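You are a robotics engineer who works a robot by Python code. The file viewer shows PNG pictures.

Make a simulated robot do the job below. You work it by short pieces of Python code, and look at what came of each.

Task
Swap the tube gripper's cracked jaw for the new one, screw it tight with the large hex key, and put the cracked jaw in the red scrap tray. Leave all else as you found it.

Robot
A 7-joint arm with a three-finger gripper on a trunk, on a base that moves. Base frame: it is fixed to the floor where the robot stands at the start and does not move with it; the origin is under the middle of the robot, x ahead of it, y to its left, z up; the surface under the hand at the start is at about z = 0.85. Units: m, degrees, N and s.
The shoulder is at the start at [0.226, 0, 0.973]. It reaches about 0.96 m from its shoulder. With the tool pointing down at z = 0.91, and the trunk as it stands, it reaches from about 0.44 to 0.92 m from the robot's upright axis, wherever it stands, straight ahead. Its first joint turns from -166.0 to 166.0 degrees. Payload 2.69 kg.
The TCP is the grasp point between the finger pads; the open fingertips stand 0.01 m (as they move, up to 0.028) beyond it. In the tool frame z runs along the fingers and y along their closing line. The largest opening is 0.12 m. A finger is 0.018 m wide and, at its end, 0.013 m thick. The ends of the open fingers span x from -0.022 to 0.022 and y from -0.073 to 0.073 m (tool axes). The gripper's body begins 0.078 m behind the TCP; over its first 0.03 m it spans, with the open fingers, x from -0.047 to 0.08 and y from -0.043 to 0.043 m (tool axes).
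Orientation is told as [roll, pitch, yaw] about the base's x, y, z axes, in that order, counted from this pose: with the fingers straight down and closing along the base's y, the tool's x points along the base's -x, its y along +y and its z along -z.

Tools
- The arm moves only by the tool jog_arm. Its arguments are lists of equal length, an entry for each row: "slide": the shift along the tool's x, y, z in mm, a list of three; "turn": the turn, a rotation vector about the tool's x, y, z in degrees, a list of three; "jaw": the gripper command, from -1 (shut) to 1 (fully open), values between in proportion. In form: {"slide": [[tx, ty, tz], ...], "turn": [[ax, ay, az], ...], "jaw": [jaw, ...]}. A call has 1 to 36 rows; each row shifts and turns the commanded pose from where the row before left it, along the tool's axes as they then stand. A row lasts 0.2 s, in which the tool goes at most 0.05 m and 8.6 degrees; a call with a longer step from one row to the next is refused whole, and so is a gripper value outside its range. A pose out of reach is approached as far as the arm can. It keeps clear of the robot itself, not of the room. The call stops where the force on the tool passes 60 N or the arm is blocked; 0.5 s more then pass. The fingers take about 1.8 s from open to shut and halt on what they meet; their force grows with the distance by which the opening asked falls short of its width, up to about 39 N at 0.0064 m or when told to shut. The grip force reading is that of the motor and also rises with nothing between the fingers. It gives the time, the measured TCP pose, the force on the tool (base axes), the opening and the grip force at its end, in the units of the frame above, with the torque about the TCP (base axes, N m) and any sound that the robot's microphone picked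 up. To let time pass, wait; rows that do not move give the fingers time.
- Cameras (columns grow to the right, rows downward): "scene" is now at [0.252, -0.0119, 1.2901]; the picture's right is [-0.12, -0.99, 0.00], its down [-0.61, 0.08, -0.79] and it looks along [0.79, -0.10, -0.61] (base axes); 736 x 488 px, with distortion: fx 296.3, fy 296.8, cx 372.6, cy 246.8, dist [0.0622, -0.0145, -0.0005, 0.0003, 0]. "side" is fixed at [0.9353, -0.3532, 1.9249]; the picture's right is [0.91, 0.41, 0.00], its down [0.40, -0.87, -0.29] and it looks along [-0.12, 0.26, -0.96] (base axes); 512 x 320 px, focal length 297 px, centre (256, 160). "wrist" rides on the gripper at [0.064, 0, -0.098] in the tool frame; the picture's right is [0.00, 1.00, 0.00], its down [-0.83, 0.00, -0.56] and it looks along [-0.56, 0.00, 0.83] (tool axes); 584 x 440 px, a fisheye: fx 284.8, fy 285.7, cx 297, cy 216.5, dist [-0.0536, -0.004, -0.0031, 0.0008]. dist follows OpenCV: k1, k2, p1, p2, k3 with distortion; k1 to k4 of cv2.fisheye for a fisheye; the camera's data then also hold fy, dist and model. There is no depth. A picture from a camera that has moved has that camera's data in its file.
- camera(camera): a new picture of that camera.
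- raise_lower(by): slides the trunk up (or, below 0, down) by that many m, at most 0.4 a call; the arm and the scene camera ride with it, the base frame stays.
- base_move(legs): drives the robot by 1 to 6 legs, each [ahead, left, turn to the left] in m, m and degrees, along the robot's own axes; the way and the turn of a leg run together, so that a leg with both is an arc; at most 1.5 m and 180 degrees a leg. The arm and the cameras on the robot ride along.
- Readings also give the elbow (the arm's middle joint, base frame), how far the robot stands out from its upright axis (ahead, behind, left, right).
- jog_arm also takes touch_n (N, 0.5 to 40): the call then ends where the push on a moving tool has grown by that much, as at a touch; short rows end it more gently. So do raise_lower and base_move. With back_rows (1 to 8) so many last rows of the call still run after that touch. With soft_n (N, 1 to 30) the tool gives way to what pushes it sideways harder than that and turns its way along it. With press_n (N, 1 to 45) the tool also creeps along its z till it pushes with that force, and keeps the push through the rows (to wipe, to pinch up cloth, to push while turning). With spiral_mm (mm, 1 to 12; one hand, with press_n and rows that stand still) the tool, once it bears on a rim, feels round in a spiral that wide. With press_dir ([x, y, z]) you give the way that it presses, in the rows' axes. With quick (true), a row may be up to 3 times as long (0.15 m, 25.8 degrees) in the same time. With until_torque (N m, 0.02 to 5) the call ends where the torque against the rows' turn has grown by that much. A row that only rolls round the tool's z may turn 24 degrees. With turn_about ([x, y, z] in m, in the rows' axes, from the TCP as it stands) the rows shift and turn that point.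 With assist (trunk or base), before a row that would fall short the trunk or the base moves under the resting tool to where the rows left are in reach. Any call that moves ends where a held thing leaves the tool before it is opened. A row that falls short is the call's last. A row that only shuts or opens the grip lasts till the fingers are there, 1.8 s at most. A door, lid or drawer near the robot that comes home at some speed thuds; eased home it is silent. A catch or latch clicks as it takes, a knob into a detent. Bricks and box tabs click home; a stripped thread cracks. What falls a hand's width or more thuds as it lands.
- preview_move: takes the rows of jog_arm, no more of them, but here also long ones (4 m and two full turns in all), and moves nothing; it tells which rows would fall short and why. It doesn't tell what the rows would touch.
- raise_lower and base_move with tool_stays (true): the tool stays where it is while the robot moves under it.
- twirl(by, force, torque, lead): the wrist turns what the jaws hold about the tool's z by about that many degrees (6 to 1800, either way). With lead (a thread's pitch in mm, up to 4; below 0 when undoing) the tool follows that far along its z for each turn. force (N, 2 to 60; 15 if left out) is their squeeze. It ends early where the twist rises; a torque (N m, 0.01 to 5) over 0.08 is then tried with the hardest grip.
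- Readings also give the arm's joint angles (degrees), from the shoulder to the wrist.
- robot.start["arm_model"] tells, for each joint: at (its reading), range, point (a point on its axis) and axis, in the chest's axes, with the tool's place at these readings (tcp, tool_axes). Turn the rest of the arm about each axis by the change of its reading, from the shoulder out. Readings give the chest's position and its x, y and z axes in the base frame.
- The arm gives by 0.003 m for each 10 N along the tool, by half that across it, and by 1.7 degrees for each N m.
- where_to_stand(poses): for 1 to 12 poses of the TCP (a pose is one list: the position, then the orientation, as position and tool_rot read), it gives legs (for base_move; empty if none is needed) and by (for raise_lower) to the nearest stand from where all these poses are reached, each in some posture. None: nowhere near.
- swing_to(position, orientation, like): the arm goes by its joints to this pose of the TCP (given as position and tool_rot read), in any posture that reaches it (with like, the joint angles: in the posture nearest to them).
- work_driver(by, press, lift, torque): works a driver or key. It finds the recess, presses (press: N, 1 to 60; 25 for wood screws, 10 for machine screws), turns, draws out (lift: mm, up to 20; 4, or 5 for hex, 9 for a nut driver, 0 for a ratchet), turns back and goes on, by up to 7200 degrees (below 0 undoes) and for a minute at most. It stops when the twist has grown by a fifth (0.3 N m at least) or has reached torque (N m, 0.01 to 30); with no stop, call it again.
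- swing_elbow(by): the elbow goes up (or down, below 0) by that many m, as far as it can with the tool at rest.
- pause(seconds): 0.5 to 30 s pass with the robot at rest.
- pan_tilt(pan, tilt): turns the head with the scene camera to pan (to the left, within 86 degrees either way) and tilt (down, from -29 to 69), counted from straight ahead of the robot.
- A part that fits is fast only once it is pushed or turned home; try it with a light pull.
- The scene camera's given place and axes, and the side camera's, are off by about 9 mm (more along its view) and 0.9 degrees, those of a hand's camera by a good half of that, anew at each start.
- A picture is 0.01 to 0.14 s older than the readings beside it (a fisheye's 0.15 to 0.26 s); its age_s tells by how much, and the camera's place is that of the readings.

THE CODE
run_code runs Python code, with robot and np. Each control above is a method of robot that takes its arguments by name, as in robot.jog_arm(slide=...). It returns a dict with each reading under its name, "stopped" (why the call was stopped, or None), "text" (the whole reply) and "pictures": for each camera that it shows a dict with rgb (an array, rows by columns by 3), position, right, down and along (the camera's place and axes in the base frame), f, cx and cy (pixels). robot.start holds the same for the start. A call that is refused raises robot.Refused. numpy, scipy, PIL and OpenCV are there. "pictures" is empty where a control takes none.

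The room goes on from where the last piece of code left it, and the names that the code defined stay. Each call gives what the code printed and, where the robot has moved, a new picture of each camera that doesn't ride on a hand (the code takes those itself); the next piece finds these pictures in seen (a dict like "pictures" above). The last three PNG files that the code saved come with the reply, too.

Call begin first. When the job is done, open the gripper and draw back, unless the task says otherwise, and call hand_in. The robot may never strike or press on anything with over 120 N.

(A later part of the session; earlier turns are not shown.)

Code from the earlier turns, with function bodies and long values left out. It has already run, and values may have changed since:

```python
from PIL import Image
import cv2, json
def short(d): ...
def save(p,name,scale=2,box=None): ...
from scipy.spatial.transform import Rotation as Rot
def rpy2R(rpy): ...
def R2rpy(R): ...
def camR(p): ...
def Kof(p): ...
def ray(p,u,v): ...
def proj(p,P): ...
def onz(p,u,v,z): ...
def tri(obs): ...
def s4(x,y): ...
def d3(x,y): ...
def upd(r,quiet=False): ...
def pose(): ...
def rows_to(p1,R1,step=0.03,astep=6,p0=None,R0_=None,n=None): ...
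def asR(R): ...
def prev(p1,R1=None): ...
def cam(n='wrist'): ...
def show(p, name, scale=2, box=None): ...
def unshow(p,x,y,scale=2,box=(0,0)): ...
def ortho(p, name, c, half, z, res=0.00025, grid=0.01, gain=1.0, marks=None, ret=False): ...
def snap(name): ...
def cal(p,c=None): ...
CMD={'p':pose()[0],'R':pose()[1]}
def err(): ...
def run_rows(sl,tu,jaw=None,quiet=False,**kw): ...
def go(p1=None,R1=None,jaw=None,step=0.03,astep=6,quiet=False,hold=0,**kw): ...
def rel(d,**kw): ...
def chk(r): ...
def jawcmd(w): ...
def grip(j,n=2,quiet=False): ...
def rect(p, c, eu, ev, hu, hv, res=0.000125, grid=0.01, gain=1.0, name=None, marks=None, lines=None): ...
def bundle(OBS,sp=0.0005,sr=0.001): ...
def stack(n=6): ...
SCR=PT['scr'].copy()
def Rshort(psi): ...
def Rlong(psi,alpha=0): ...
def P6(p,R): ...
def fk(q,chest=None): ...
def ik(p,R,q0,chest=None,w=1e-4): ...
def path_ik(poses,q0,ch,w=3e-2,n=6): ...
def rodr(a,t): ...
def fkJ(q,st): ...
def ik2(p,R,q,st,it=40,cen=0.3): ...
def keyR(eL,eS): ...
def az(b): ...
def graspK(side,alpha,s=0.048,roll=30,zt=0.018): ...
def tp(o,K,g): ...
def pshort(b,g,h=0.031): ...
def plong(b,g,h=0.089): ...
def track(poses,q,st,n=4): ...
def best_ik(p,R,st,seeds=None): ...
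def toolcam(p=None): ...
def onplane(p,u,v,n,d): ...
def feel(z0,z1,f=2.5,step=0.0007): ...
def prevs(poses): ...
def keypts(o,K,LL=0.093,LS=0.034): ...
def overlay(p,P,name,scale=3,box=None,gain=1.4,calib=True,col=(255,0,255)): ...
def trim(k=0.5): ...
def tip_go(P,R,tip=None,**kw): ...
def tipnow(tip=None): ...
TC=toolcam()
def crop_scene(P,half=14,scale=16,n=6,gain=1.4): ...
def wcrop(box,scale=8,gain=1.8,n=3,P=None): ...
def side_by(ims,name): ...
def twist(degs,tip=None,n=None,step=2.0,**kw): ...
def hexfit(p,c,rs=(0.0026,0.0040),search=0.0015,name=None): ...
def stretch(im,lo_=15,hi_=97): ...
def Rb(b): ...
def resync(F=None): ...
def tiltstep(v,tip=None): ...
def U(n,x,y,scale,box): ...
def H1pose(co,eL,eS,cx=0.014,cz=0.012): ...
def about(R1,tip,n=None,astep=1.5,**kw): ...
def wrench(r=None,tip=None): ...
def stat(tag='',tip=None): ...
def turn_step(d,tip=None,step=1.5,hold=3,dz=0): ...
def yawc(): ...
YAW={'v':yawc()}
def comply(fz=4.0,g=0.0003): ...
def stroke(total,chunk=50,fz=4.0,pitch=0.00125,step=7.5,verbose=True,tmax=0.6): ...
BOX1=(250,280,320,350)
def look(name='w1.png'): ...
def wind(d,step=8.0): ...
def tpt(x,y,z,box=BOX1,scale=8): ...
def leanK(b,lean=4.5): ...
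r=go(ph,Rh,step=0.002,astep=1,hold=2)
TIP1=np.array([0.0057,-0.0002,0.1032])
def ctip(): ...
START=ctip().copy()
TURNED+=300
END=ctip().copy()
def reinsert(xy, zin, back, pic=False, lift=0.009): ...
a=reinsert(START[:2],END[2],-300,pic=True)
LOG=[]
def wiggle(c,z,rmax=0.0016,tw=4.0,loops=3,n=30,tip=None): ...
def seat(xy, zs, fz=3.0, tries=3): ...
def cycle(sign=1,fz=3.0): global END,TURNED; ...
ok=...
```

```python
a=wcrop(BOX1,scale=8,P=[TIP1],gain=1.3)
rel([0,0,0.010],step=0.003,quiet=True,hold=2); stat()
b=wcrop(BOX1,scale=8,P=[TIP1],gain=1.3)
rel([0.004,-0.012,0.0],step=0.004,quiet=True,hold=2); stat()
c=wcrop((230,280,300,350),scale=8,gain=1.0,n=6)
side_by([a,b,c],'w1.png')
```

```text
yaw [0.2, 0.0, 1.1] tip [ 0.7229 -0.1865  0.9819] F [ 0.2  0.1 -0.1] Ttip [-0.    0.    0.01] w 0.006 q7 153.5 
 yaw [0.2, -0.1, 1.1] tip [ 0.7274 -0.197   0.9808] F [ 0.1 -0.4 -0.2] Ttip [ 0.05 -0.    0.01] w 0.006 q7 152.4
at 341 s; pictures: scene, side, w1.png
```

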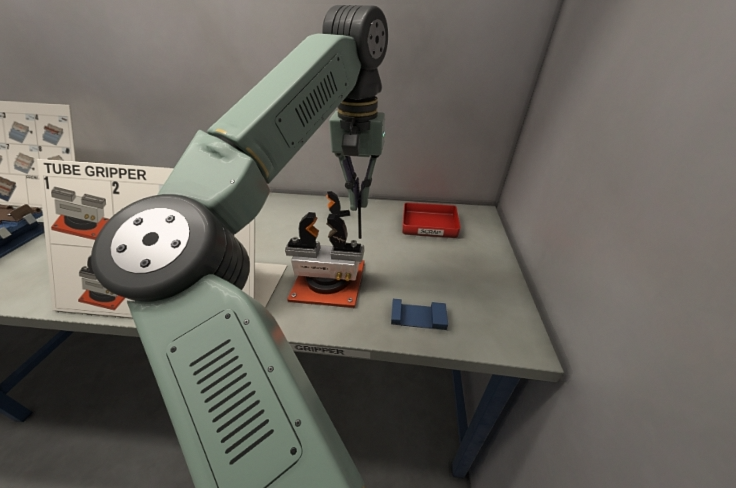

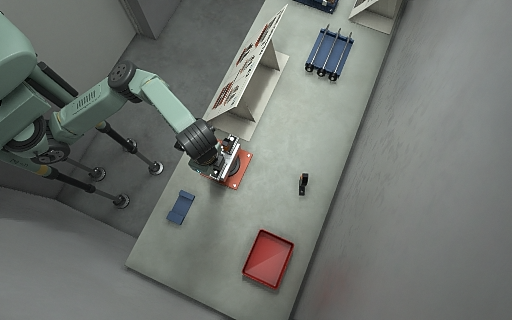

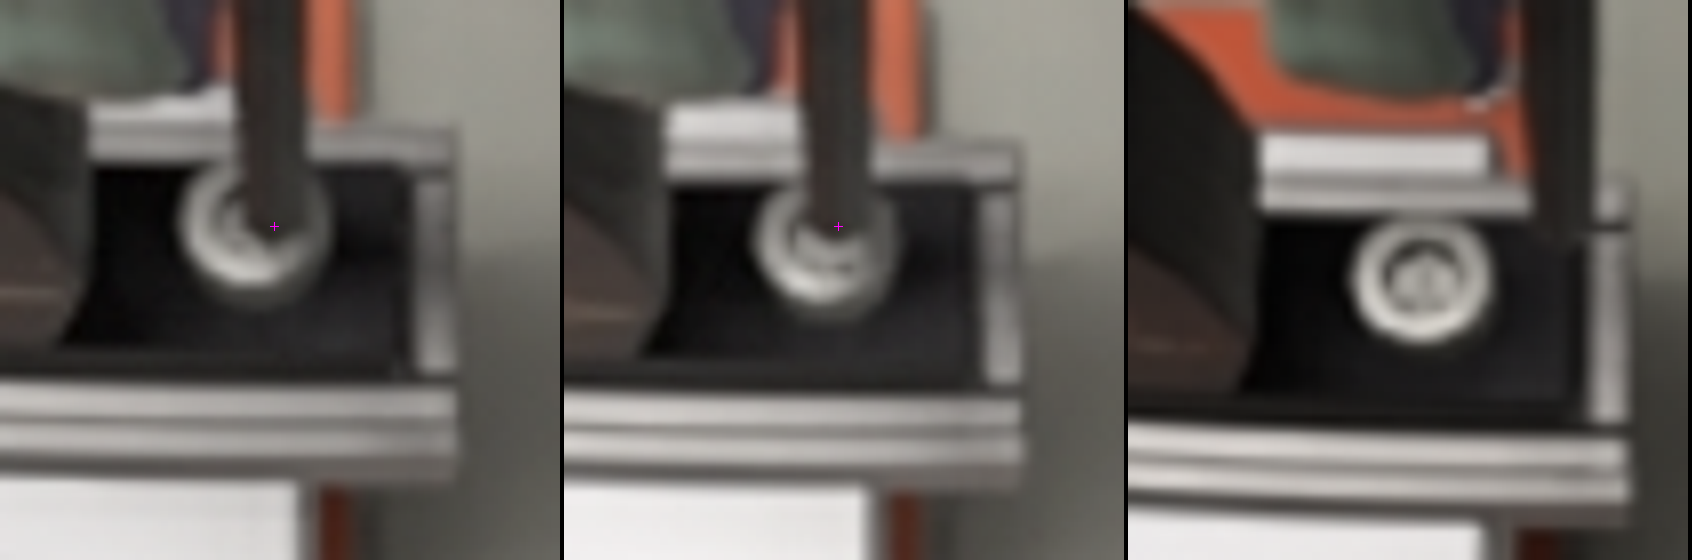

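```python
def wcam(n=2):
    p=stack(n); tP,tR=pose(); q=dict(TC); q['rgb']=p['rgb']; q['position']=tP+tR@TC['position']; q['right'],q['down'],q['along']=camR(TC)@tR.T; q['tp'],q['tR']=tP,tR; return q
RES=0.0003
def plan_view(q,c,z=0.9555,hx=0.03,hy=0.035):
    im=rect(q,[c[0],c[1],z],[0,-1,0],[1,0,0],hy,hx,res=RES,grid=0); g=np.sqrt(cv2.cvtColor(im,cv2.COLOR_RGB2GRAY).astype(np.float32)); return g
REF={}
def make_ref(name,q,head,maskf):
    g=plan_view(q,head); n,m=g.shape
    X=(0.03-(np.arange(n)+.5)*RES)[:,None]+0*g; Y=(0.035-(np.arange(m)+.5)*RES)[None,:]+0*g
    REF[name]=dict(g=g,head=np.array(head),mask=maskf(X,Y).astype(np.float32))
def locate(name,q=None):
    q=wcam() if q is None else q; R_=REF[name]; g=plan_view(q,R_['head']); k=16
    hp=lambda a:a-cv2.GaussianBlur(a,(0,0),8)
    s=cv2.matchTemplate(hp(g),hp(R_['g'])[k:-k,k:-k],cv2.TM_CCORR_NORMED,mask=R_['mask'][k:-k,k:-k])
    i,j=np.unravel_index(np.argmax(s),s.shape); i=min(max(i,1),2*k-1); j=min(max(j,1),2*k-1)
    di=0.5*(s[i-1,j]-s[i+1,j])/(s[i-1,j]-2*s[i,j]+s[i+1,j]); dj=0.5*(s[i,j-1]-s[i,j+1])/(s[i,j-1]-2*s[i,j]+s[i,j+1])
    return R_['head']+np.array([-(i+di-k)*RES,-(j+dj-k)*RES,0]),float(s[i,j])
q=wcam(6); head=onz(*unshow(q,293,279,8,(230,280)),0.9749); print(head)
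make_ref('y0',q,head,lambda X,Y:((X<-0.007)&(X>-0.024)&(Y<0.01)&(Y>-0.03))|((Y<-0.012)&(Y>-0.03)&(X<0.0)&(X>-0.024)))
def centre(name,tol=0.0003,n=5,tip=None):
    tip=TIP1 if tip is None else tip
    for i in range(n):
        h,s=locate(name); d=h-tipnow(tip); d[2]=0
        if s<0.6: print('poor match',s); return False
        if np.linalg.norm(d)<tol: break
        rel(d*0.9,quiet=True,hold=2)
    print('   centred',(d*1000).round(2),'after',i,'score',round(s,2)); return True
R_=rpy2R([0,0,0]); CMD['R']=pose()[1]; CMD['p']=pose()[0]
chk(tip_go([head[0],head[1],0.978],R_,tip=TIP1,hold=2,quiet=True)); YAW['v']=0
centre('y0')
a=wcrop(BOX1,scale=8,P=[TIP1],gain=1.3)
g=REF['y0']['g']; m=REF['y0']['mask']; v=np.dstack([g*16,g*16,g*16*(1-0.5*m)]).astype(np.uint8)
side_by([a,cv2.resize(v,None,fx=2.5,fy=2.5)],'w1.png')
```

```text
[ 0.7235 -0.184   0.9749]
   centred [-0.04 -0.44  0.  ] after 4 score 0.94
at 346 s; pictures: scene, side, w1.png
```

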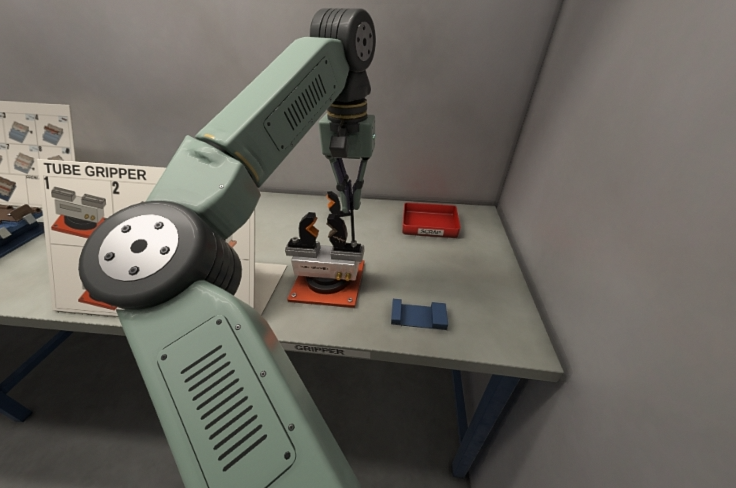

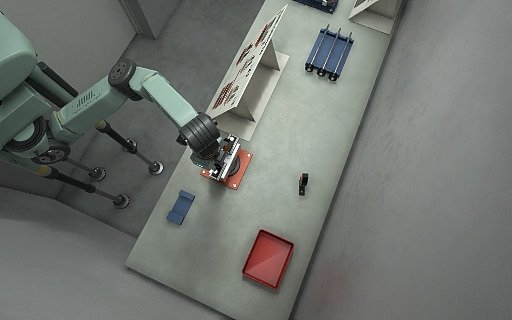

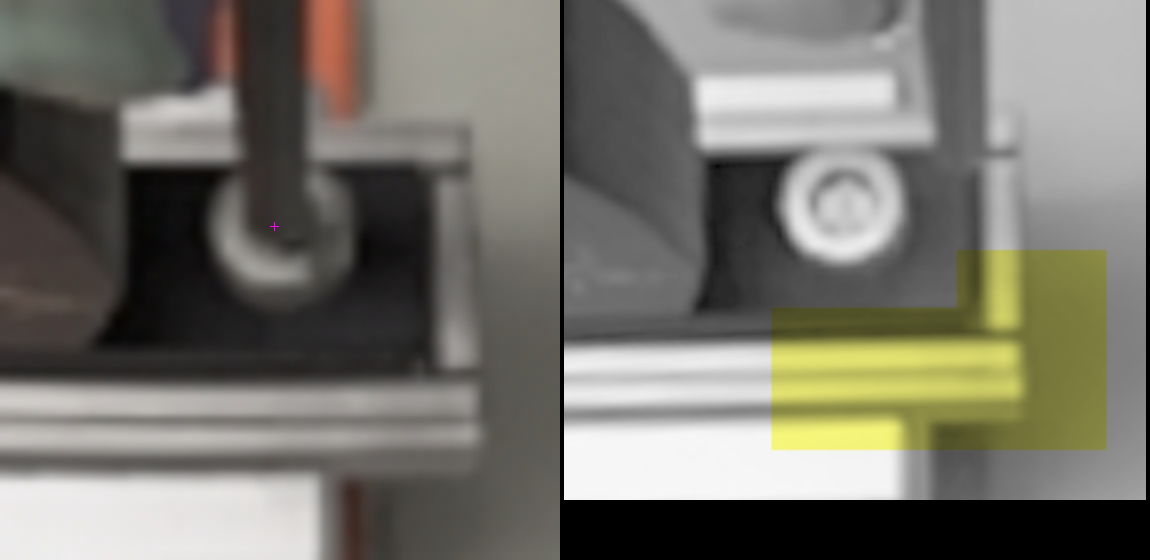

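```python
def centre(name,tol=0.00035,n=4,tip=None):
    tip=TIP1 if tip is None else tip
    for i in range(n+1):
        h,s=locate(name); d=h-tipnow(tip); d[2]=0
        if s<0.6: print('poor match',s); return False
        if np.linalg.norm(d)<tol or i==n: break
        Rt=CMD['R'].T; rows=[Rt@(d*0.8+[0,0,0.003])*1000,np.zeros(3),Rt@[0,0,-1.5],Rt@[0,0,-1.5],np.zeros(3),np.zeros(3)]
        run_rows([r_.tolist() for r_ in rows],[[0,0,0]]*6,quiet=True)
    print('   centred',(d*1000).round(2),'after',i,'score',round(s,2)); return True
def wiggle(c,z,rmax=0.0016,tw=4.0,loops=3,n=30,tip=None):
    tip=TIP1 if tip is None else tip
    Ra=CMD['R'].copy(); p=CMD['p']+Ra@tip; Rc=Ra.copy(); sl=[];tu=[]; a0=0
    for i in range(n+1):
        t=(i+1)/n; rr=rmax*(0.35+0.65*t); ph=2*np.pi*loops*t
        q=np.array([c[0]+rr*np.cos(ph),c[1]+rr*np.sin(ph),z]); a=tw*np.sin(2*np.pi*t*2)
        if i==n: q=np.array([c[0],c[1],z]); a=0
        up=Rc.T@np.array([0,0,1.]); sl.append((Rc.T@(q-p)*1000).tolist()); tu.append((up*(a-a0)).tolist())
        Rc=Rc@Rot.from_rotvec(np.radians(up*(a-a0))).as_matrix(); p=q; a0=a
    return run_rows(sl+[[0,0,0]]*3,tu+[[0,0,0]]*3,turn_about=list(map(float,tip)),quiet=True)
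def seat(zs,ref,fz=3.0,tries=3):
    # zs: measured tip height when seated ; starts ~7 mm above it
    for k in range(tries):
        if not centre(ref): return False
        dz=zs+0.002-0.5*(tipnow(TIP1)[2]+ctip()[2])
        rel([0,0,dz],step=0.0012,hold=3,quiet=True); F,T=wrench()
        if F[2]>2.2:
            c=ctip(); wiggle(c,c[2],rmax=0.0012+0.0004*k,tw=5+6*k); print('   wiggled',F.round(1),'->',wrench()[0].round(1)); F,T=wrench()
        if F[2]<=2.2 and tipnow(TIP1)[2]<zs+0.0035:
            rel([0,0,-0.002-0.0003*fz],step=0.001,hold=3,quiet=True); stat('in')
            if tipnow(TIP1)[2]<zs+0.0025 and wrench()[0][2]<9: return True
        rel([0,0,zs+0.0075-ctip()[2]],step=0.003,hold=1,quiet=True)
    stat('not in'); return False
ZS=[]
def cycle(sign=1,fz=3.0,ref='y0'):
    global TURNED,END
    zz=[]
    for j in range(5):
        if not stroke(sign*304/5,chunk=61,fz=fz,verbose=False): stat('halt'); return False
        zz.append(tipnow(TIP1)[2]); trim_z=err()[0][2]
    TURNED+=300*sign
    turn_step(-4*sign); YAW['v']-=4*sign; F,T=wrench()
    zs=np.mean(zz)+sign*0.0004; LOG.append((TURNED,zs)); print(TURNED,'seat z',round(zs,4),np.round(zz,4),'F',F.round(1),'T',T.round(2))
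    chk(rel([0,0,0.009],step=0.002,quiet=True,hold=1)); trim(0.6); wind(-300*sign); upd(robot.pause(seconds=0.5),True); trim(0.6)
    chk(tip_go([ctip()[0],ctip()[1],zs+0.007],rpy2R([0,0,YAW['v']]),tip=TIP1,hold=1,quiet=True))
    return seat(zs,ref,fz)
chk(rel([0,0,0.9762-ctip()[2]],quiet=True,hold=1))
ok=seat(0.9692,'y0')
for i in range(2):
    if not ok: break
    ok=cycle()
look()
```

```text
centred [-0.17  0.25  0.  ] after 4 score 0.95
in yaw [-0.4, 0.3, 0.2] tip [ 0.7237 -0.1832  0.9688] F [ 0.3  0.1 -0.6] Ttip [0.02 0.06 0.  ] w 0.006 q7 154.5 
1373 seat z 0.9701 [0.9695 0.969  0.969  0.971  0.9699] F [0.4 0.1 1.9] T [-0.03  0.05  0.  ]
   centred [ 0.16 -0.09  0.  ] after 0 score 0.94
in yaw [-0.3, -0.2, 0.2] tip [ 0.7232 -0.1842  0.9711] F [ 0.3 -0.5  2.2] Ttip [ 0.06 -0.02 -0.01] w 0.006 q7 154.4 
1673 seat z 0.9711 [0.9704 0.9701 0.9712 0.9704 0.9713] F [-0.1 -0.1  3. ] T [-0.01  0.03 -0.02]
   centred [0.2  0.09 0.  ] after 0 score 0.94
in yaw [0.1, 0.1, 0.3] tip [ 0.7239 -0.1855  0.9713] F [ 0.2  0.1 -0.7] Ttip [-0.01  0.02  0.02] w 0.006 q7 154.0
at 409 s; pictures: scene, side, w1.png
```

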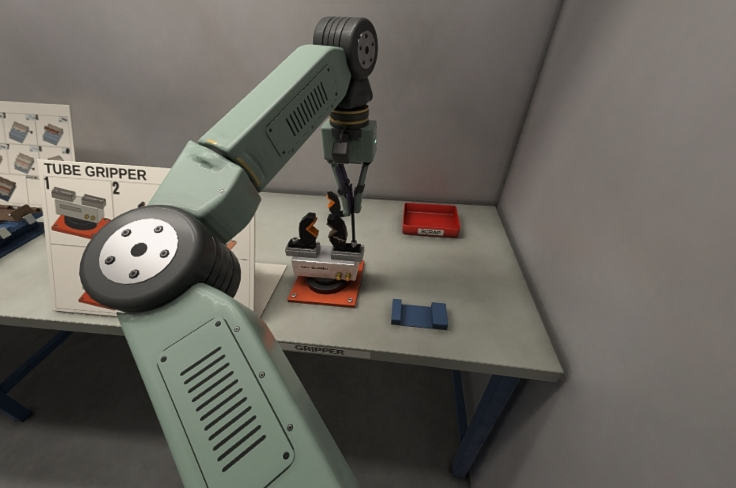

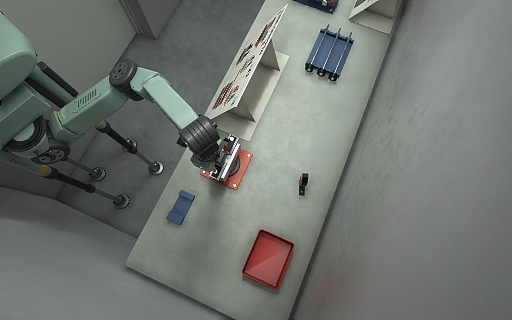

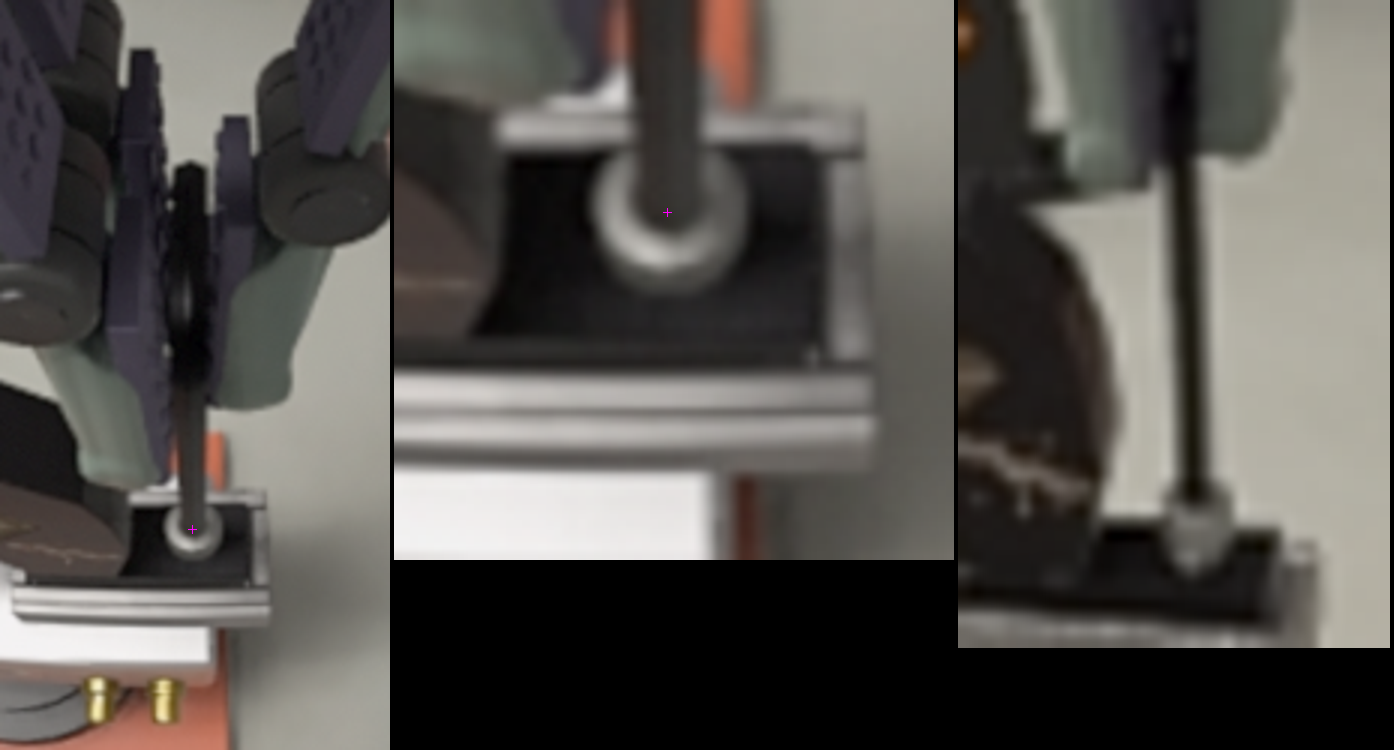

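```python
for i in range(3):
    ok=cycle()
    if not ok: break
    if LOG[-1][1]-LOG[-3][1]<0.0008: print('no longer rising'); break
look()
```

```text
1973 seat z 0.9707 [0.9701 0.9698 0.9703 0.9706 0.9705] F [0.8 0.6 0.2] T [-0.02 -0.01  0.01]
   centred [-0.24  0.11  0.  ] after 0 score 0.95
   centred [ 0.05 -0.26  0.  ] after 2 score 0.94
in yaw [-0.1, 0.0, 0.5] tip [ 0.7245 -0.1848  0.9699] F [-0.2 -0.1  0.1] Ttip [-0.03 -0.03 -0.01] w 0.006 q7 154.2 
no longer rising
at 442 s; pictures: scene, side, w1.png
```

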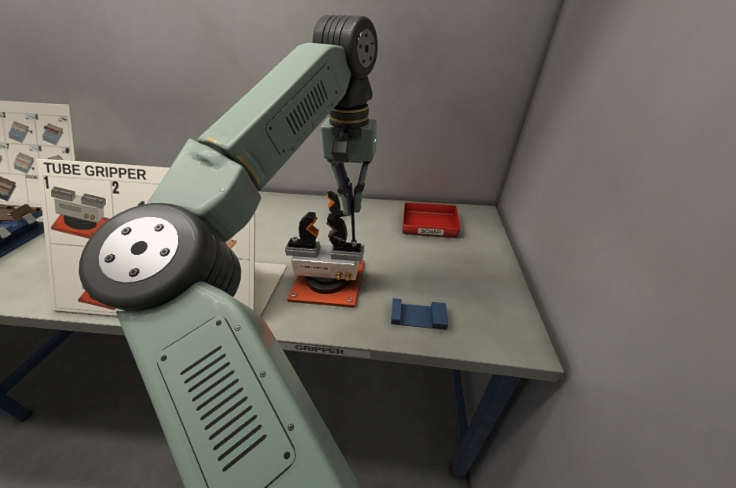

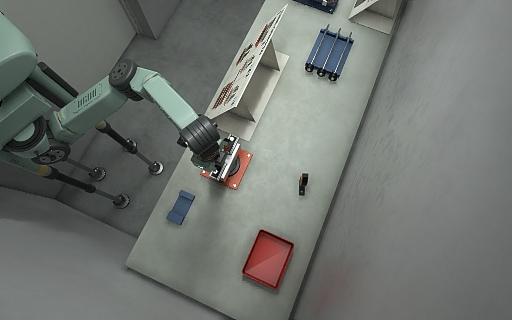

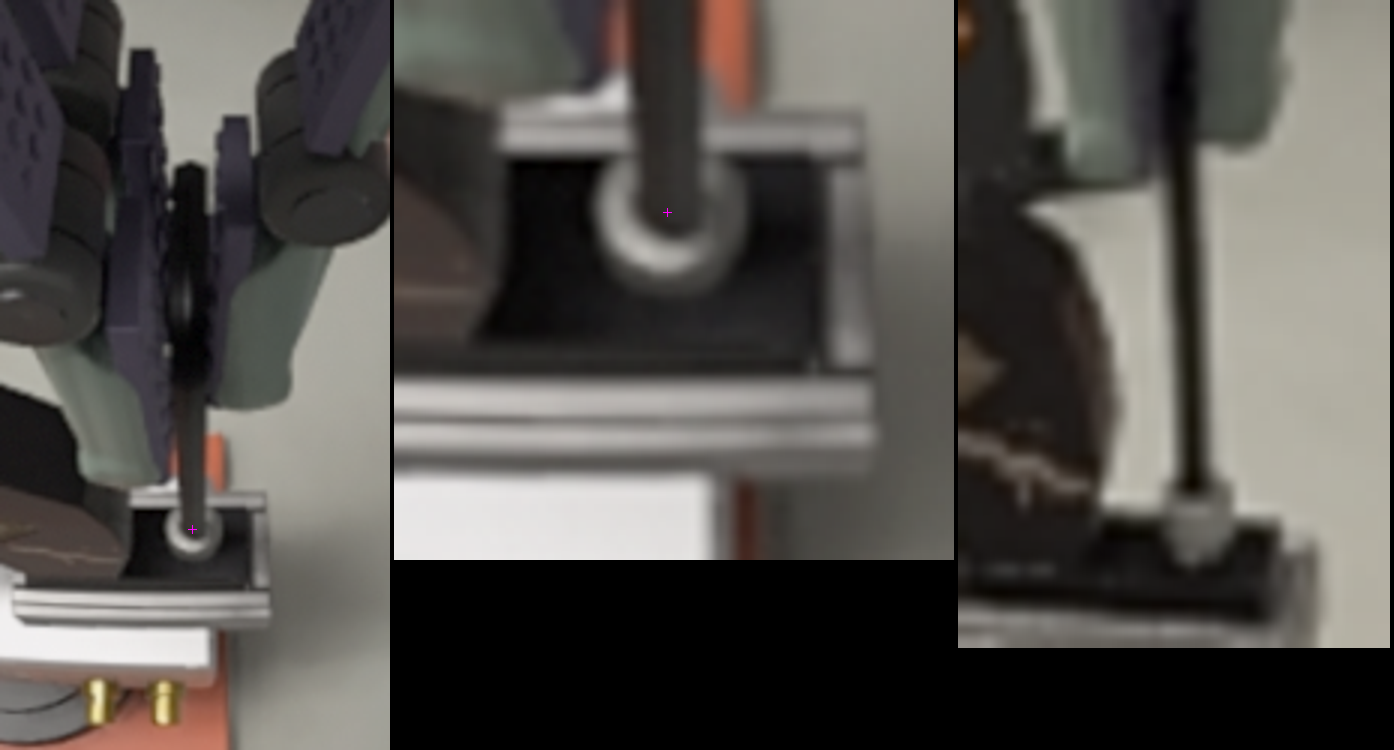

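```python
rel([0,0,-0.001],hold=3,quiet=True); stat()
stroke(304,chunk=38,fz=3.0,pitch=0); TURNED+=300
turn_step(-4); YAW['v']-=4; stat()
look()
```

```text
yaw [-0.1, 0.0, 0.5] tip [ 0.7244 -0.1849  0.9695] F [0.2 0.1 3.7] Ttip [-0.01 -0.01  0.  ] w 0.006 q7 154.2 
38 yaw [-0.2, -0.1, 38.1] tip [ 0.724  -0.185   0.9699] F [0.8 0.4 2.3] Ttip [-0.   -0.01  0.03] w 0.006 q7 117.2 
76 yaw [-0.1, 0.1, 76.5] tip [ 0.7233 -0.1845  0.9703] F [0.4 0.4 3. ] Ttip [-0.01  0.05 -0.01] w 0.006 q7 80.0 
114 yaw [0.0, 0.4, 114.4] tip [ 0.7232 -0.1841  0.9702] F [ 0.9 -0.3  3.2] Ttip [ 0.05  0.02 -0.04] w 0.006 q7 42.1 
152 yaw [0.2, 0.4, 152.5] tip [ 0.7252 -0.1856  0.9703] F [ 0.2 -0.2  2.8] Ttip [-0.04 -0.07  0.  ] w 0.006 q7 3.9 
190 yaw [0.1, 0.3, -169.5] tip [ 0.7248 -0.1844  0.9701] F [0.6 0.1 2.7] Ttip [0.01 0.02 0.03] w 0.006 q7 -35.0 
228 yaw [0.0, -0.1, -131.5] tip [ 0.7256 -0.1841  0.9699] F [0.2 0.3 3. ] Ttip [0.01 0.05 0.05] w 0.006 q7 -72.7 
266 yaw [0.1, 0.0, -93.8] tip [ 0.7232 -0.1845  0.9704] F [0.9 0.2 3.2] Ttip [ 0.04  0.   -0.01] w 0.006 q7 -110.2 
304 yaw [0.0, 0.1, -55.7] tip [ 0.7249 -0.1838  0.9706] F [-0.6  0.2  3.5] Ttip [ 0.04 -0.02  0.02] w 0.006 q7 -148.0 
 yaw [-0.2, -0.2, -59.5] tip [ 0.7247 -0.1842  0.9707] F [-0.2  0.1  2.7] Ttip [ 0.   -0.02  0.01] w 0.006 q7 -144.3
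at 459 s; pictures: scene, side, w1.png
```

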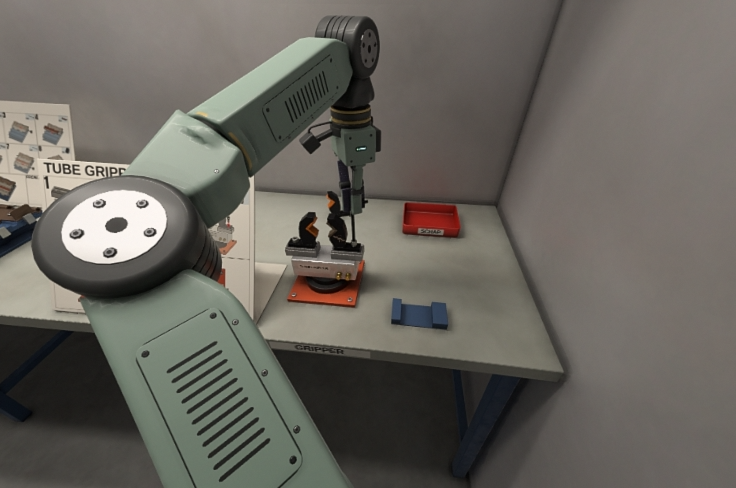

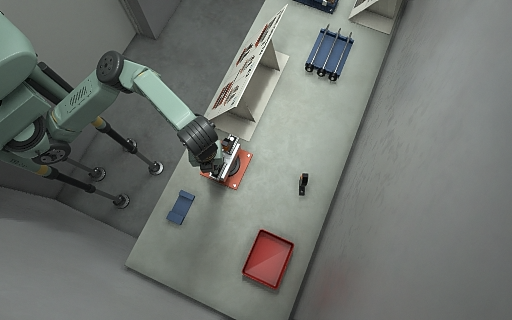

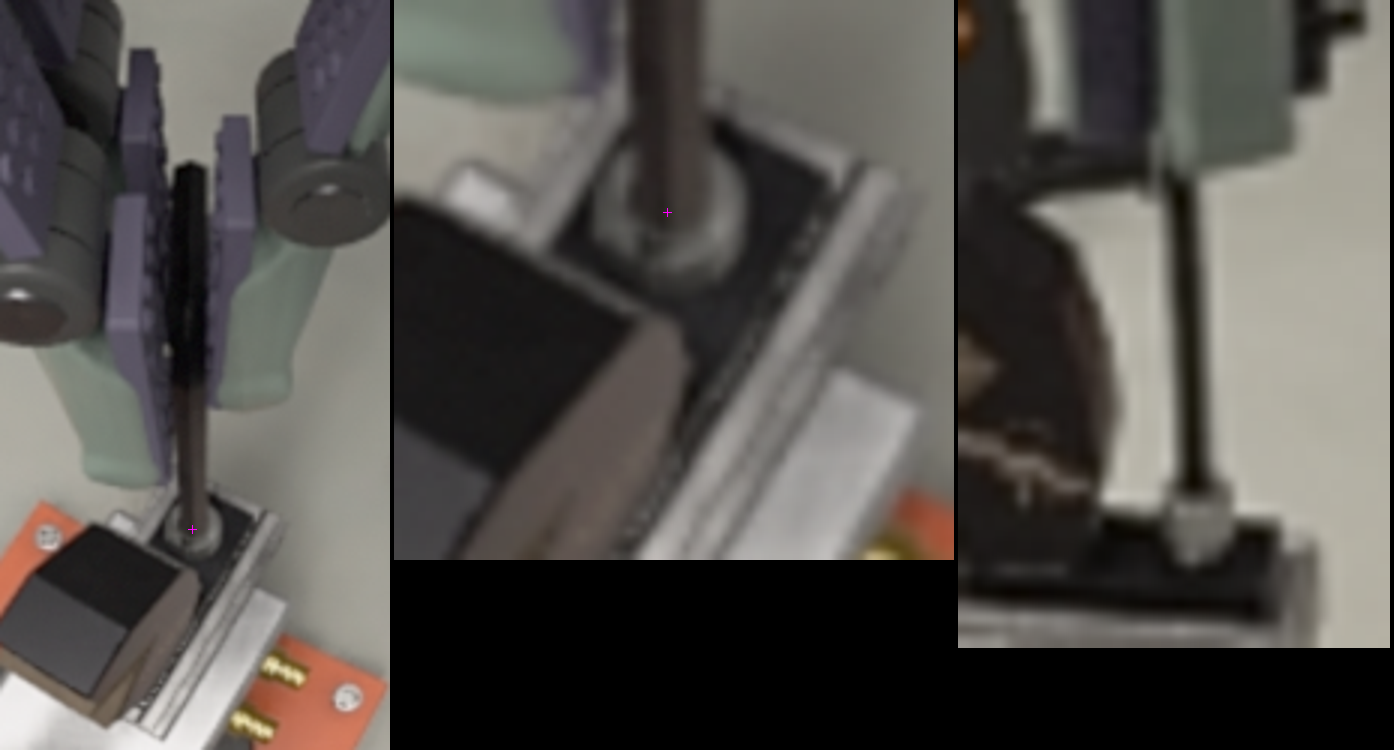

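```python
chk(rel([0,0,0.008],step=0.001,hold=2)); stat()
a=crop_scene(SCR+[0,0,0.01],half=18,scale=12)
chk(rel([0,-0.03,0.012],step=0.005,quiet=True)); wind(-270); trim(0.5)
chk(tip_go([0.70,-0.22,1.055],rpy2R([0,0,30]),tip=TIP1,step=0.02))
r=upd(robot.base_move(legs=[[0,0,17]],tool_stays=True)); print(r['joint angles'],r['robot x, y, heading'],r['text'].split('\n')[-1])
r=upd(robot.base_move(legs=[[0.06,0.05,0]],tool_stays=True)); print(r['joint angles'],r['robot x, y, heading'],r['text'].split('\n')[-1]); resync()
upd(robot.pan_tilt(pan=8,tilt=38),True)
prevs([(np.array([0.7224,-0.06,1.158]),rpy2R([0,0,30])),(np.array([0.7224,-0.06,1.07]),rpy2R([0,0,30]))])
Image.fromarray(a).save('s.png')
```

```text
t 461.4 pos [0.7273, -0.1896, 1.0808] rot [-0.2, -0.2, -59.8] F [0.1, -0.4, 0.3] T [-0.02, 0.0, -0.04] w 0.006 g 38.4  
    err [-0.7 -0.8  1.4] [-0.27  0.07  0.2 ] elbow [0.4044, -0.0838, 1.1962] q [-75.6, 116.6, 78.1, 75.2, 65.9, 107.0, -143.7]
 yaw [-0.2, -0.2, -59.8] tip [ 0.7241 -0.1853  0.9776] F [-0.  -0.3 -0.5] Ttip [ 0.02 -0.   -0.04] w 0.006 q7 -143.7 
t 471.7 pos [0.708, -0.2151, 1.1464] rot [0.0, 0.2, 30.0] F [0.2, -0.1, 0.1] T [0.02, 0.06, 0.02] w 0.006 g 38.0  
!! ["out of reach, approached as far as the arm can: row 4 (row 4: the arm would meet the robot's body; short by 0.014 m and 0.0 degrees)"]
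    err [0. 0. 0.] [0. 0. 0.] elbow [0.4138, -0.0984, 1.216] q [-72.4, 118.4, 70.2, 71.6, 66.6, 115.8, 122.9]
Traceback (most recent call last):
  File "code61", line 5, in <module>
    chk(tip_go([0.70,-0.22,1.055],rpy2R([0,0,30]),tip=TIP1,step=0.02))
    ~~~^^^^^^^^^^^^^^^^^^^^^^^^^^^^^^^^^^^^^^^^^^^^^^^^^^^^^^^^^^^^^^^
  File "code9", line 33, in chk
    if r['bad']: raise RuntimeError('move ended early')
                 ^^^^^^^^^^^^^^^^^^^^^^^^^^^^^^^^^^^^^^
RuntimeError: move ended early
at 472 s; pictures: scene, side
```

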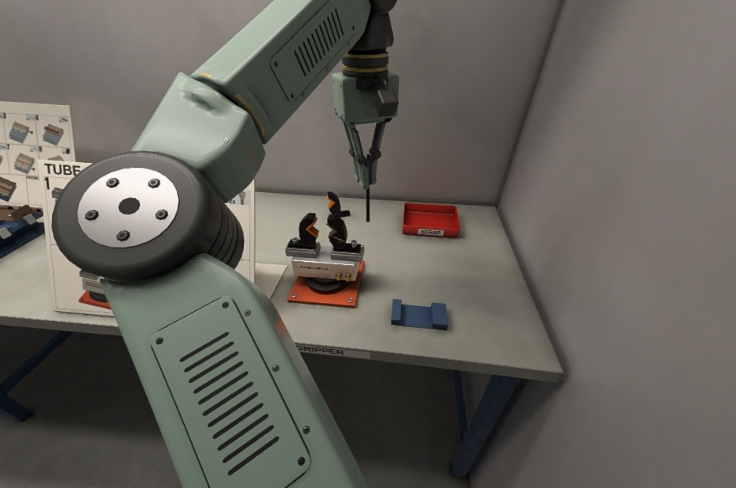

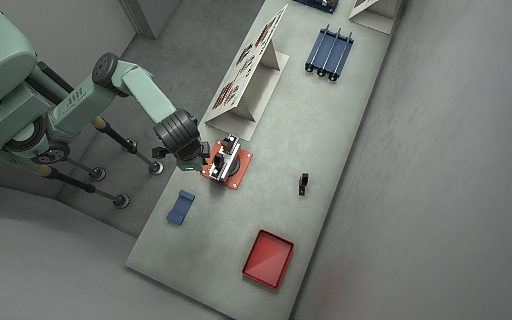

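```python
chk(rel([0,-0.01,-0.025]))
r=upd(robot.base_move(legs=[[0,0,17]],tool_stays=True)); print(r['joint angles'],r['robot x, y, heading'],r['text'].split('\n')[-1])
r=upd(robot.base_move(legs=[[0.03,0.07,0]],tool_stays=True)); print(r['joint angles'],r['robot x, y, heading'],r['text'].split('\n')[-1]); resync()
upd(robot.pan_tilt(pan=8,tilt=38),True)
prevs([(np.array([0.70,-0.20,1.10]),rpy2R([0,0,30])),(np.array([0.675,-0.12,1.10]),rpy2R([0,0,30])),(np.array([0.675,-0.06,1.10]),rpy2R([0,0,30]))])
prevs([(np.array([0.72,-0.22,1.152]),rpy2R([0,0,30])),(np.array([0.7224,-0.06,1.152]),rpy2R([0,0,30])),(np.array([0.7224,-0.06,1.07]),rpy2R([0,0,30]))])
Image.fromarray(a).save('s.png')
```

```text
t 472.3 pos [0.7088, -0.2274, 1.1221] rot [0.1, 0.1, 30.0] F [0.5, 1.0, -0.5] T [-0.01, 0.0, 0.02] w 0.006 g 38.3  
    err [ 0.8 -2.3  0.7] [ 0.14 -0.04 -0.  ] elbow [0.4131, -0.0897, 1.2026] q [-73.0, 116.4, 70.7, 76.2, 66.8, 113.4, 119.9]
t 475.4 pos [0.7099, -0.2261, 1.1207] rot [-0.4, 0.0, 30.2] F [0.4, 0.2, -0.5] T [-0.02, 0.02, -0.04] w 0.006 g 37.7  
[-53.3, 119.4, 71.6, 81.0, 61.7, 110.0, 111.7] [-0.0101, -0.2706, -0.3] head pan, tilt: [25.9, 37.9]
t 477.8 pos [0.7088, -0.2282, 1.1207] rot [-0.4, 0.0, 30.1] F [-0.4, -0.9, -0.3] T [-0.05, -0.02, 0.01] w 0.006 g 38.3  
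[-50.3, 121.1, 69.8, 88.0, 57.7, 107.8, 100.7] [0.0209, -0.1988, -0.4] head pan, tilt: [25.9, 37.9]
every row is in reach
every row is in reach
at 479 s; pictures: scene, side, s.png
```

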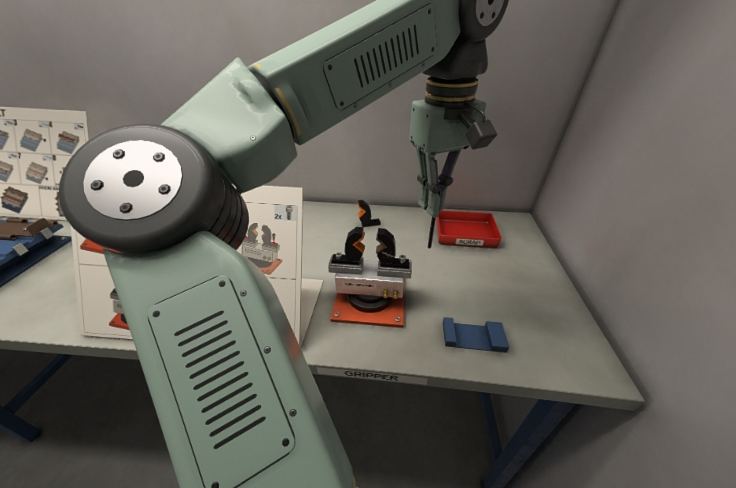

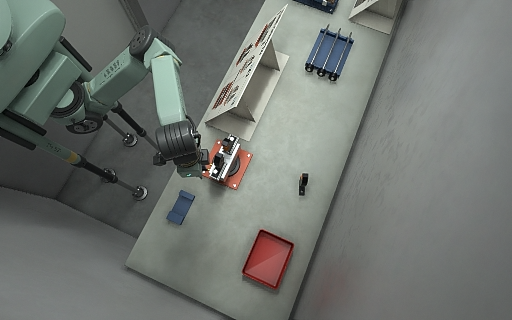

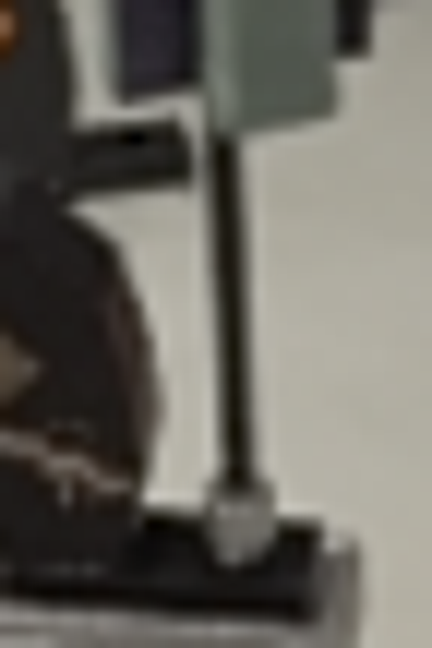

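```python
Ry0=rpy2R([0,0,0])
chk(tip_go([0.775,-0.22,1.01],Ry0,tip=TIP1,quiet=True))
chk(tip_go([0.775,-0.065,1.0],Ry0,tip=TIP1,step=0.02)); trim(0.5)
chk(tip_go([0.742,-0.058,0.978],Ry0,tip=TIP1,step=0.008,hold=2)); trim(0.5)
SCL=np.array([0.7224,-0.058,0.9712])
ims=[];qs=[]
for d in ([0,0,0],[0.0012,0.001,0],[0.001,-0.0023,0],[-0.0025,0.0011,0]):
    rel(d,quiet=True,hold=3); q=wcam(4); qs.append(q)
    ims.append(rect(q,SCL,[0,-1,0],[1,0,0],0.012,0.012,res=0.00006,grid=0.005))
side_by(ims,'o1.png'); overlay(q,[SCL],'w1.png',2,calib=False);
```

```text
t 482.8 pos [0.7814, -0.0648, 1.1029] rot [-0.1, 0.2, 0.1] F [0.0, 0.1, -0.2] T [0.01, -0.01, 0.01] w 0.006 g 38.5  
    err [ 0.7  0.  -0.3] [-0.1  0.2  0.1] elbow [0.4691, 0.0347, 1.1811] q [-52.7, 113.2, 71.9, 68.8, 73.1, 114.4, 156.0]
t 484.5 pos [0.7483, -0.0578, 1.0809] rot [-0.1, 0.2, 0.1] F [-0.3, 0.5, -1.0] T [0.02, 0.03, 0.0] w 0.006 g 38.0  
    err [ 0.6  0.  -0.3] [-0.1  0.2  0.1] elbow [0.4421, 0.0705, 1.1662] q [-59.7, 110.8, 69.7, 79.8, 71.5, 112.7, 151.9]
at 488 s; pictures: scene, side, o1.png, w1.png
```

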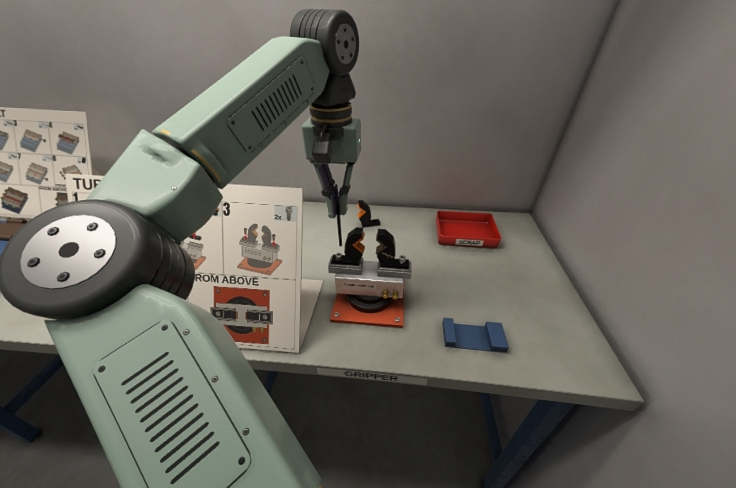

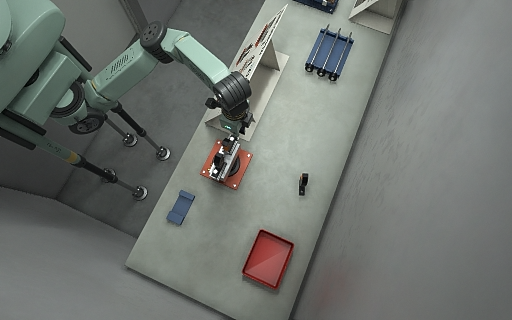

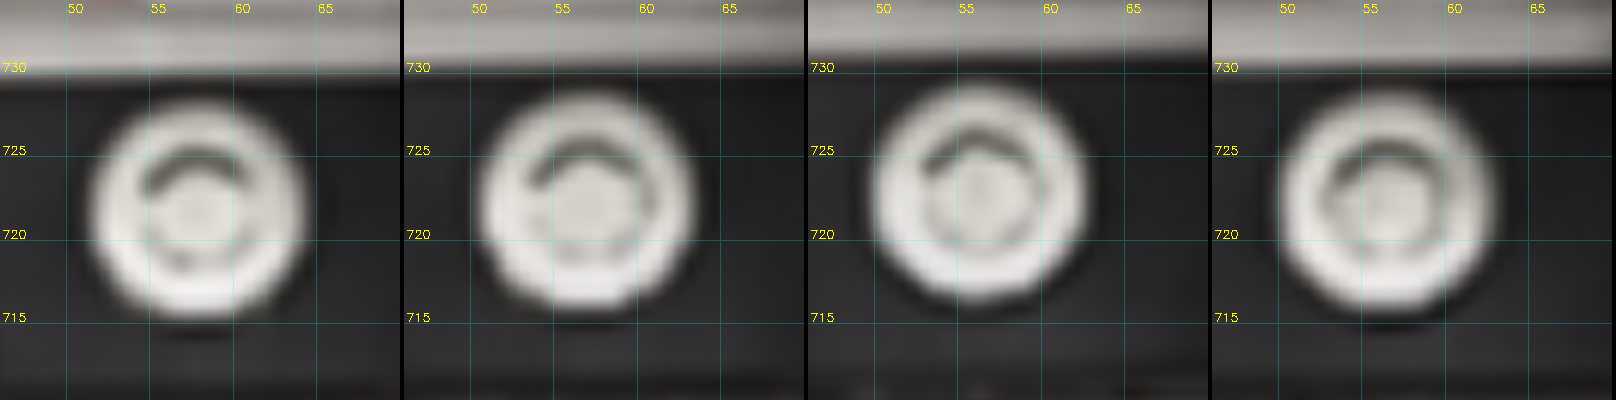

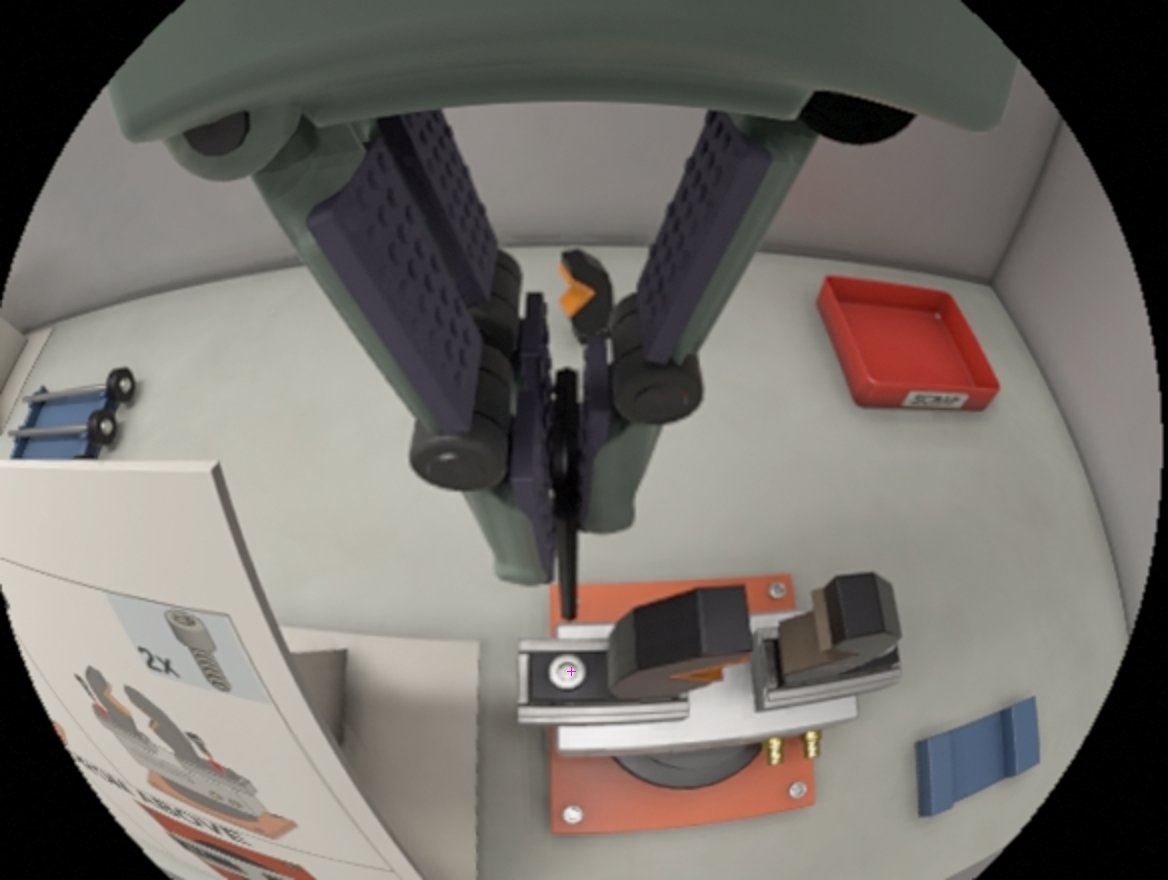

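```python
make_ref('L',qs[3],[0.7222,-0.0565,0.9712],lambda X,Y:((X<-0.007)&(X>-0.024)&(Y>-0.01)&(Y<0.03))|((Y>0.012)&(Y<0.03)&(X<0.0)&(X>-0.024)))
chk(tip_go([0.7222,-0.0567,0.977],rpy2R([0,0,7]),tip=TIP1,step=0.006,quiet=True)); 
chk(rel([0,0,-0.004],step=0.0015,quiet=True,hold=2)); stat()
centre('L')
a=wcrop(BOX1,scale=8,P=[TIP1],gain=1.3)
r=rel([0,0,-0.009],step=0.0007,touch_n=3,quiet=True); stat()
side_by([a,wcrop(BOX1,scale=8,P=[TIP1],gain=1.3),crop_scene(SCL+[0,0,0.01],half=18,scale=12)],'w1.png')
```

```text
yaw [0.2, 0.0, 7.0] tip [ 0.7215 -0.0538  0.9729] F [-0.1 -0.1 -0.4] Ttip [0.04 0.   0.03] w 0.006 q7 143.3 
   centred [ 0.22 -0.31  0.  ] after 4 score 0.79
STOP stopped in row 7: the force on the tool changed by as much as was asked; the commanded pose now lies on the row's line, as far along as the tool got
 yaw [0.1, 0.0, 7.0] tip [ 0.7213 -0.0583  0.9691] F [ 0.7 -0.7 -0.1] Ttip [ 0.09  0.09 -0.01] w 0.006 q7 142.8
at 497 s; pictures: scene, side, w1.png
```

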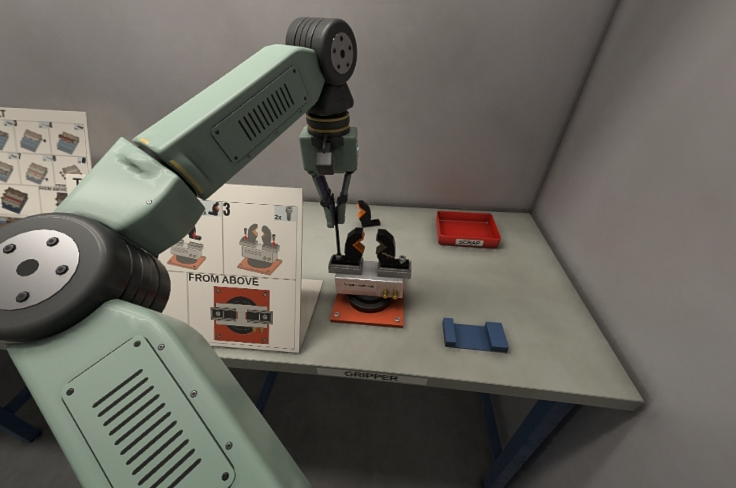

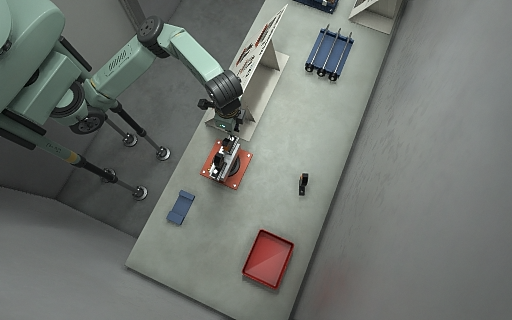

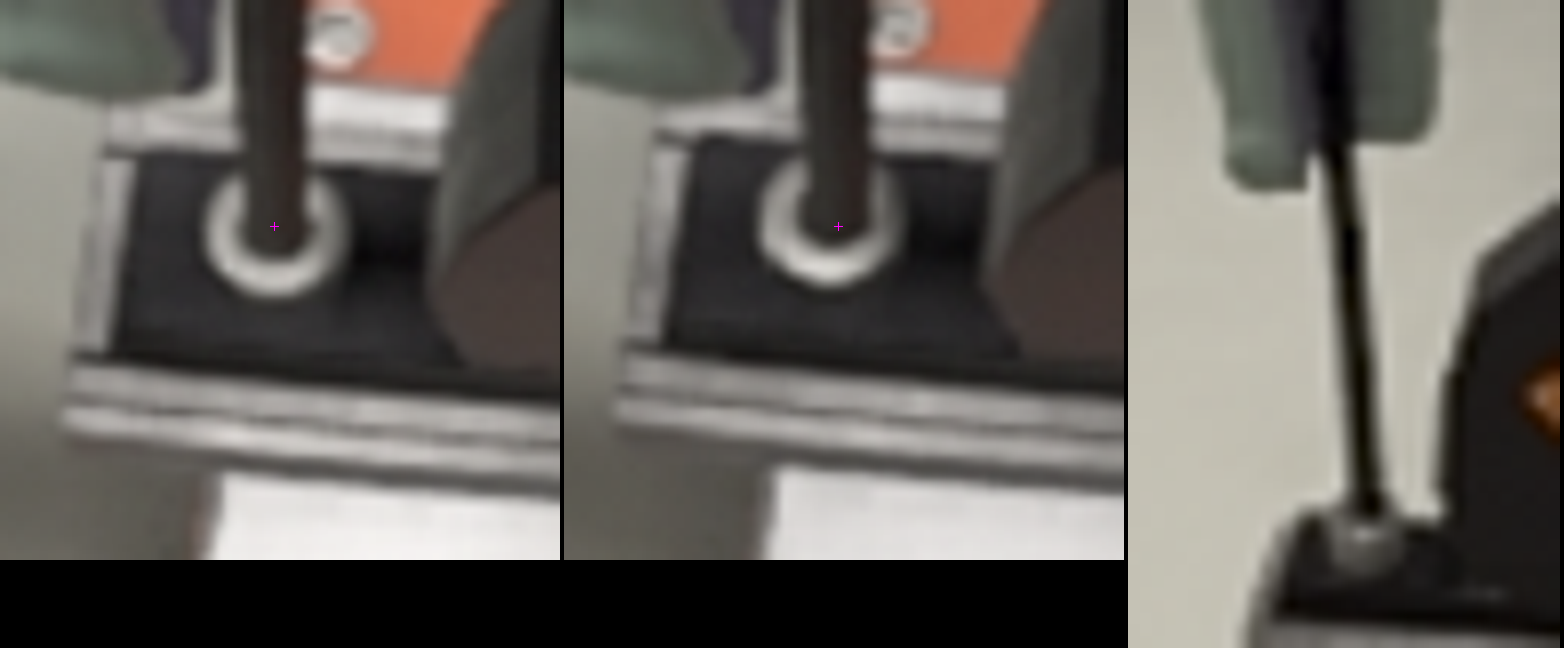

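```python
c=ctip()+[0,0.0005,0]
def try_in(c,zrim,zs):
    tip_go([c[0],c[1],c[2]-0.0016],CMD['R'],tip=TIP1,step=0.001,hold=3,quiet=True); f0=wrench()[0]
    wiggle(c,c[2]-0.0016,rmax=0.0013,tw=0); f1=wrench()[0]; print(f0.round(1),f1.round(1),tipnow(TIP1))
    return f1[2]<1.5
ok=try_in(c,0.9695,0.9655)
if ok:
    r=rel([0,0,-0.006],step=0.0005,touch_n=3,quiet=True); stat()
side_by([wcrop(BOX1,scale=8,P=[TIP1],gain=1.3),crop_scene(SCL+[0,0,0.01],half=18,scale=12)],'w1.png')
```

```text
[0.2 0.1 2.8] [-0.6 -0.9  0. ] [ 0.7211 -0.0567  0.9678]
STOP stopped in row 11: the force on the tool changed by as much as was asked; the commanded pose now lies on the row's line, as far along as the tool got
 yaw [0.1, -0.2, 7.0] tip [ 0.7216 -0.057   0.9651] F [-0.5  0.4 -0.9] Ttip [-0.03 -0.08  0.03] w 0.006 q7 142.7
at 508 s; pictures: scene, side, w1.png
```

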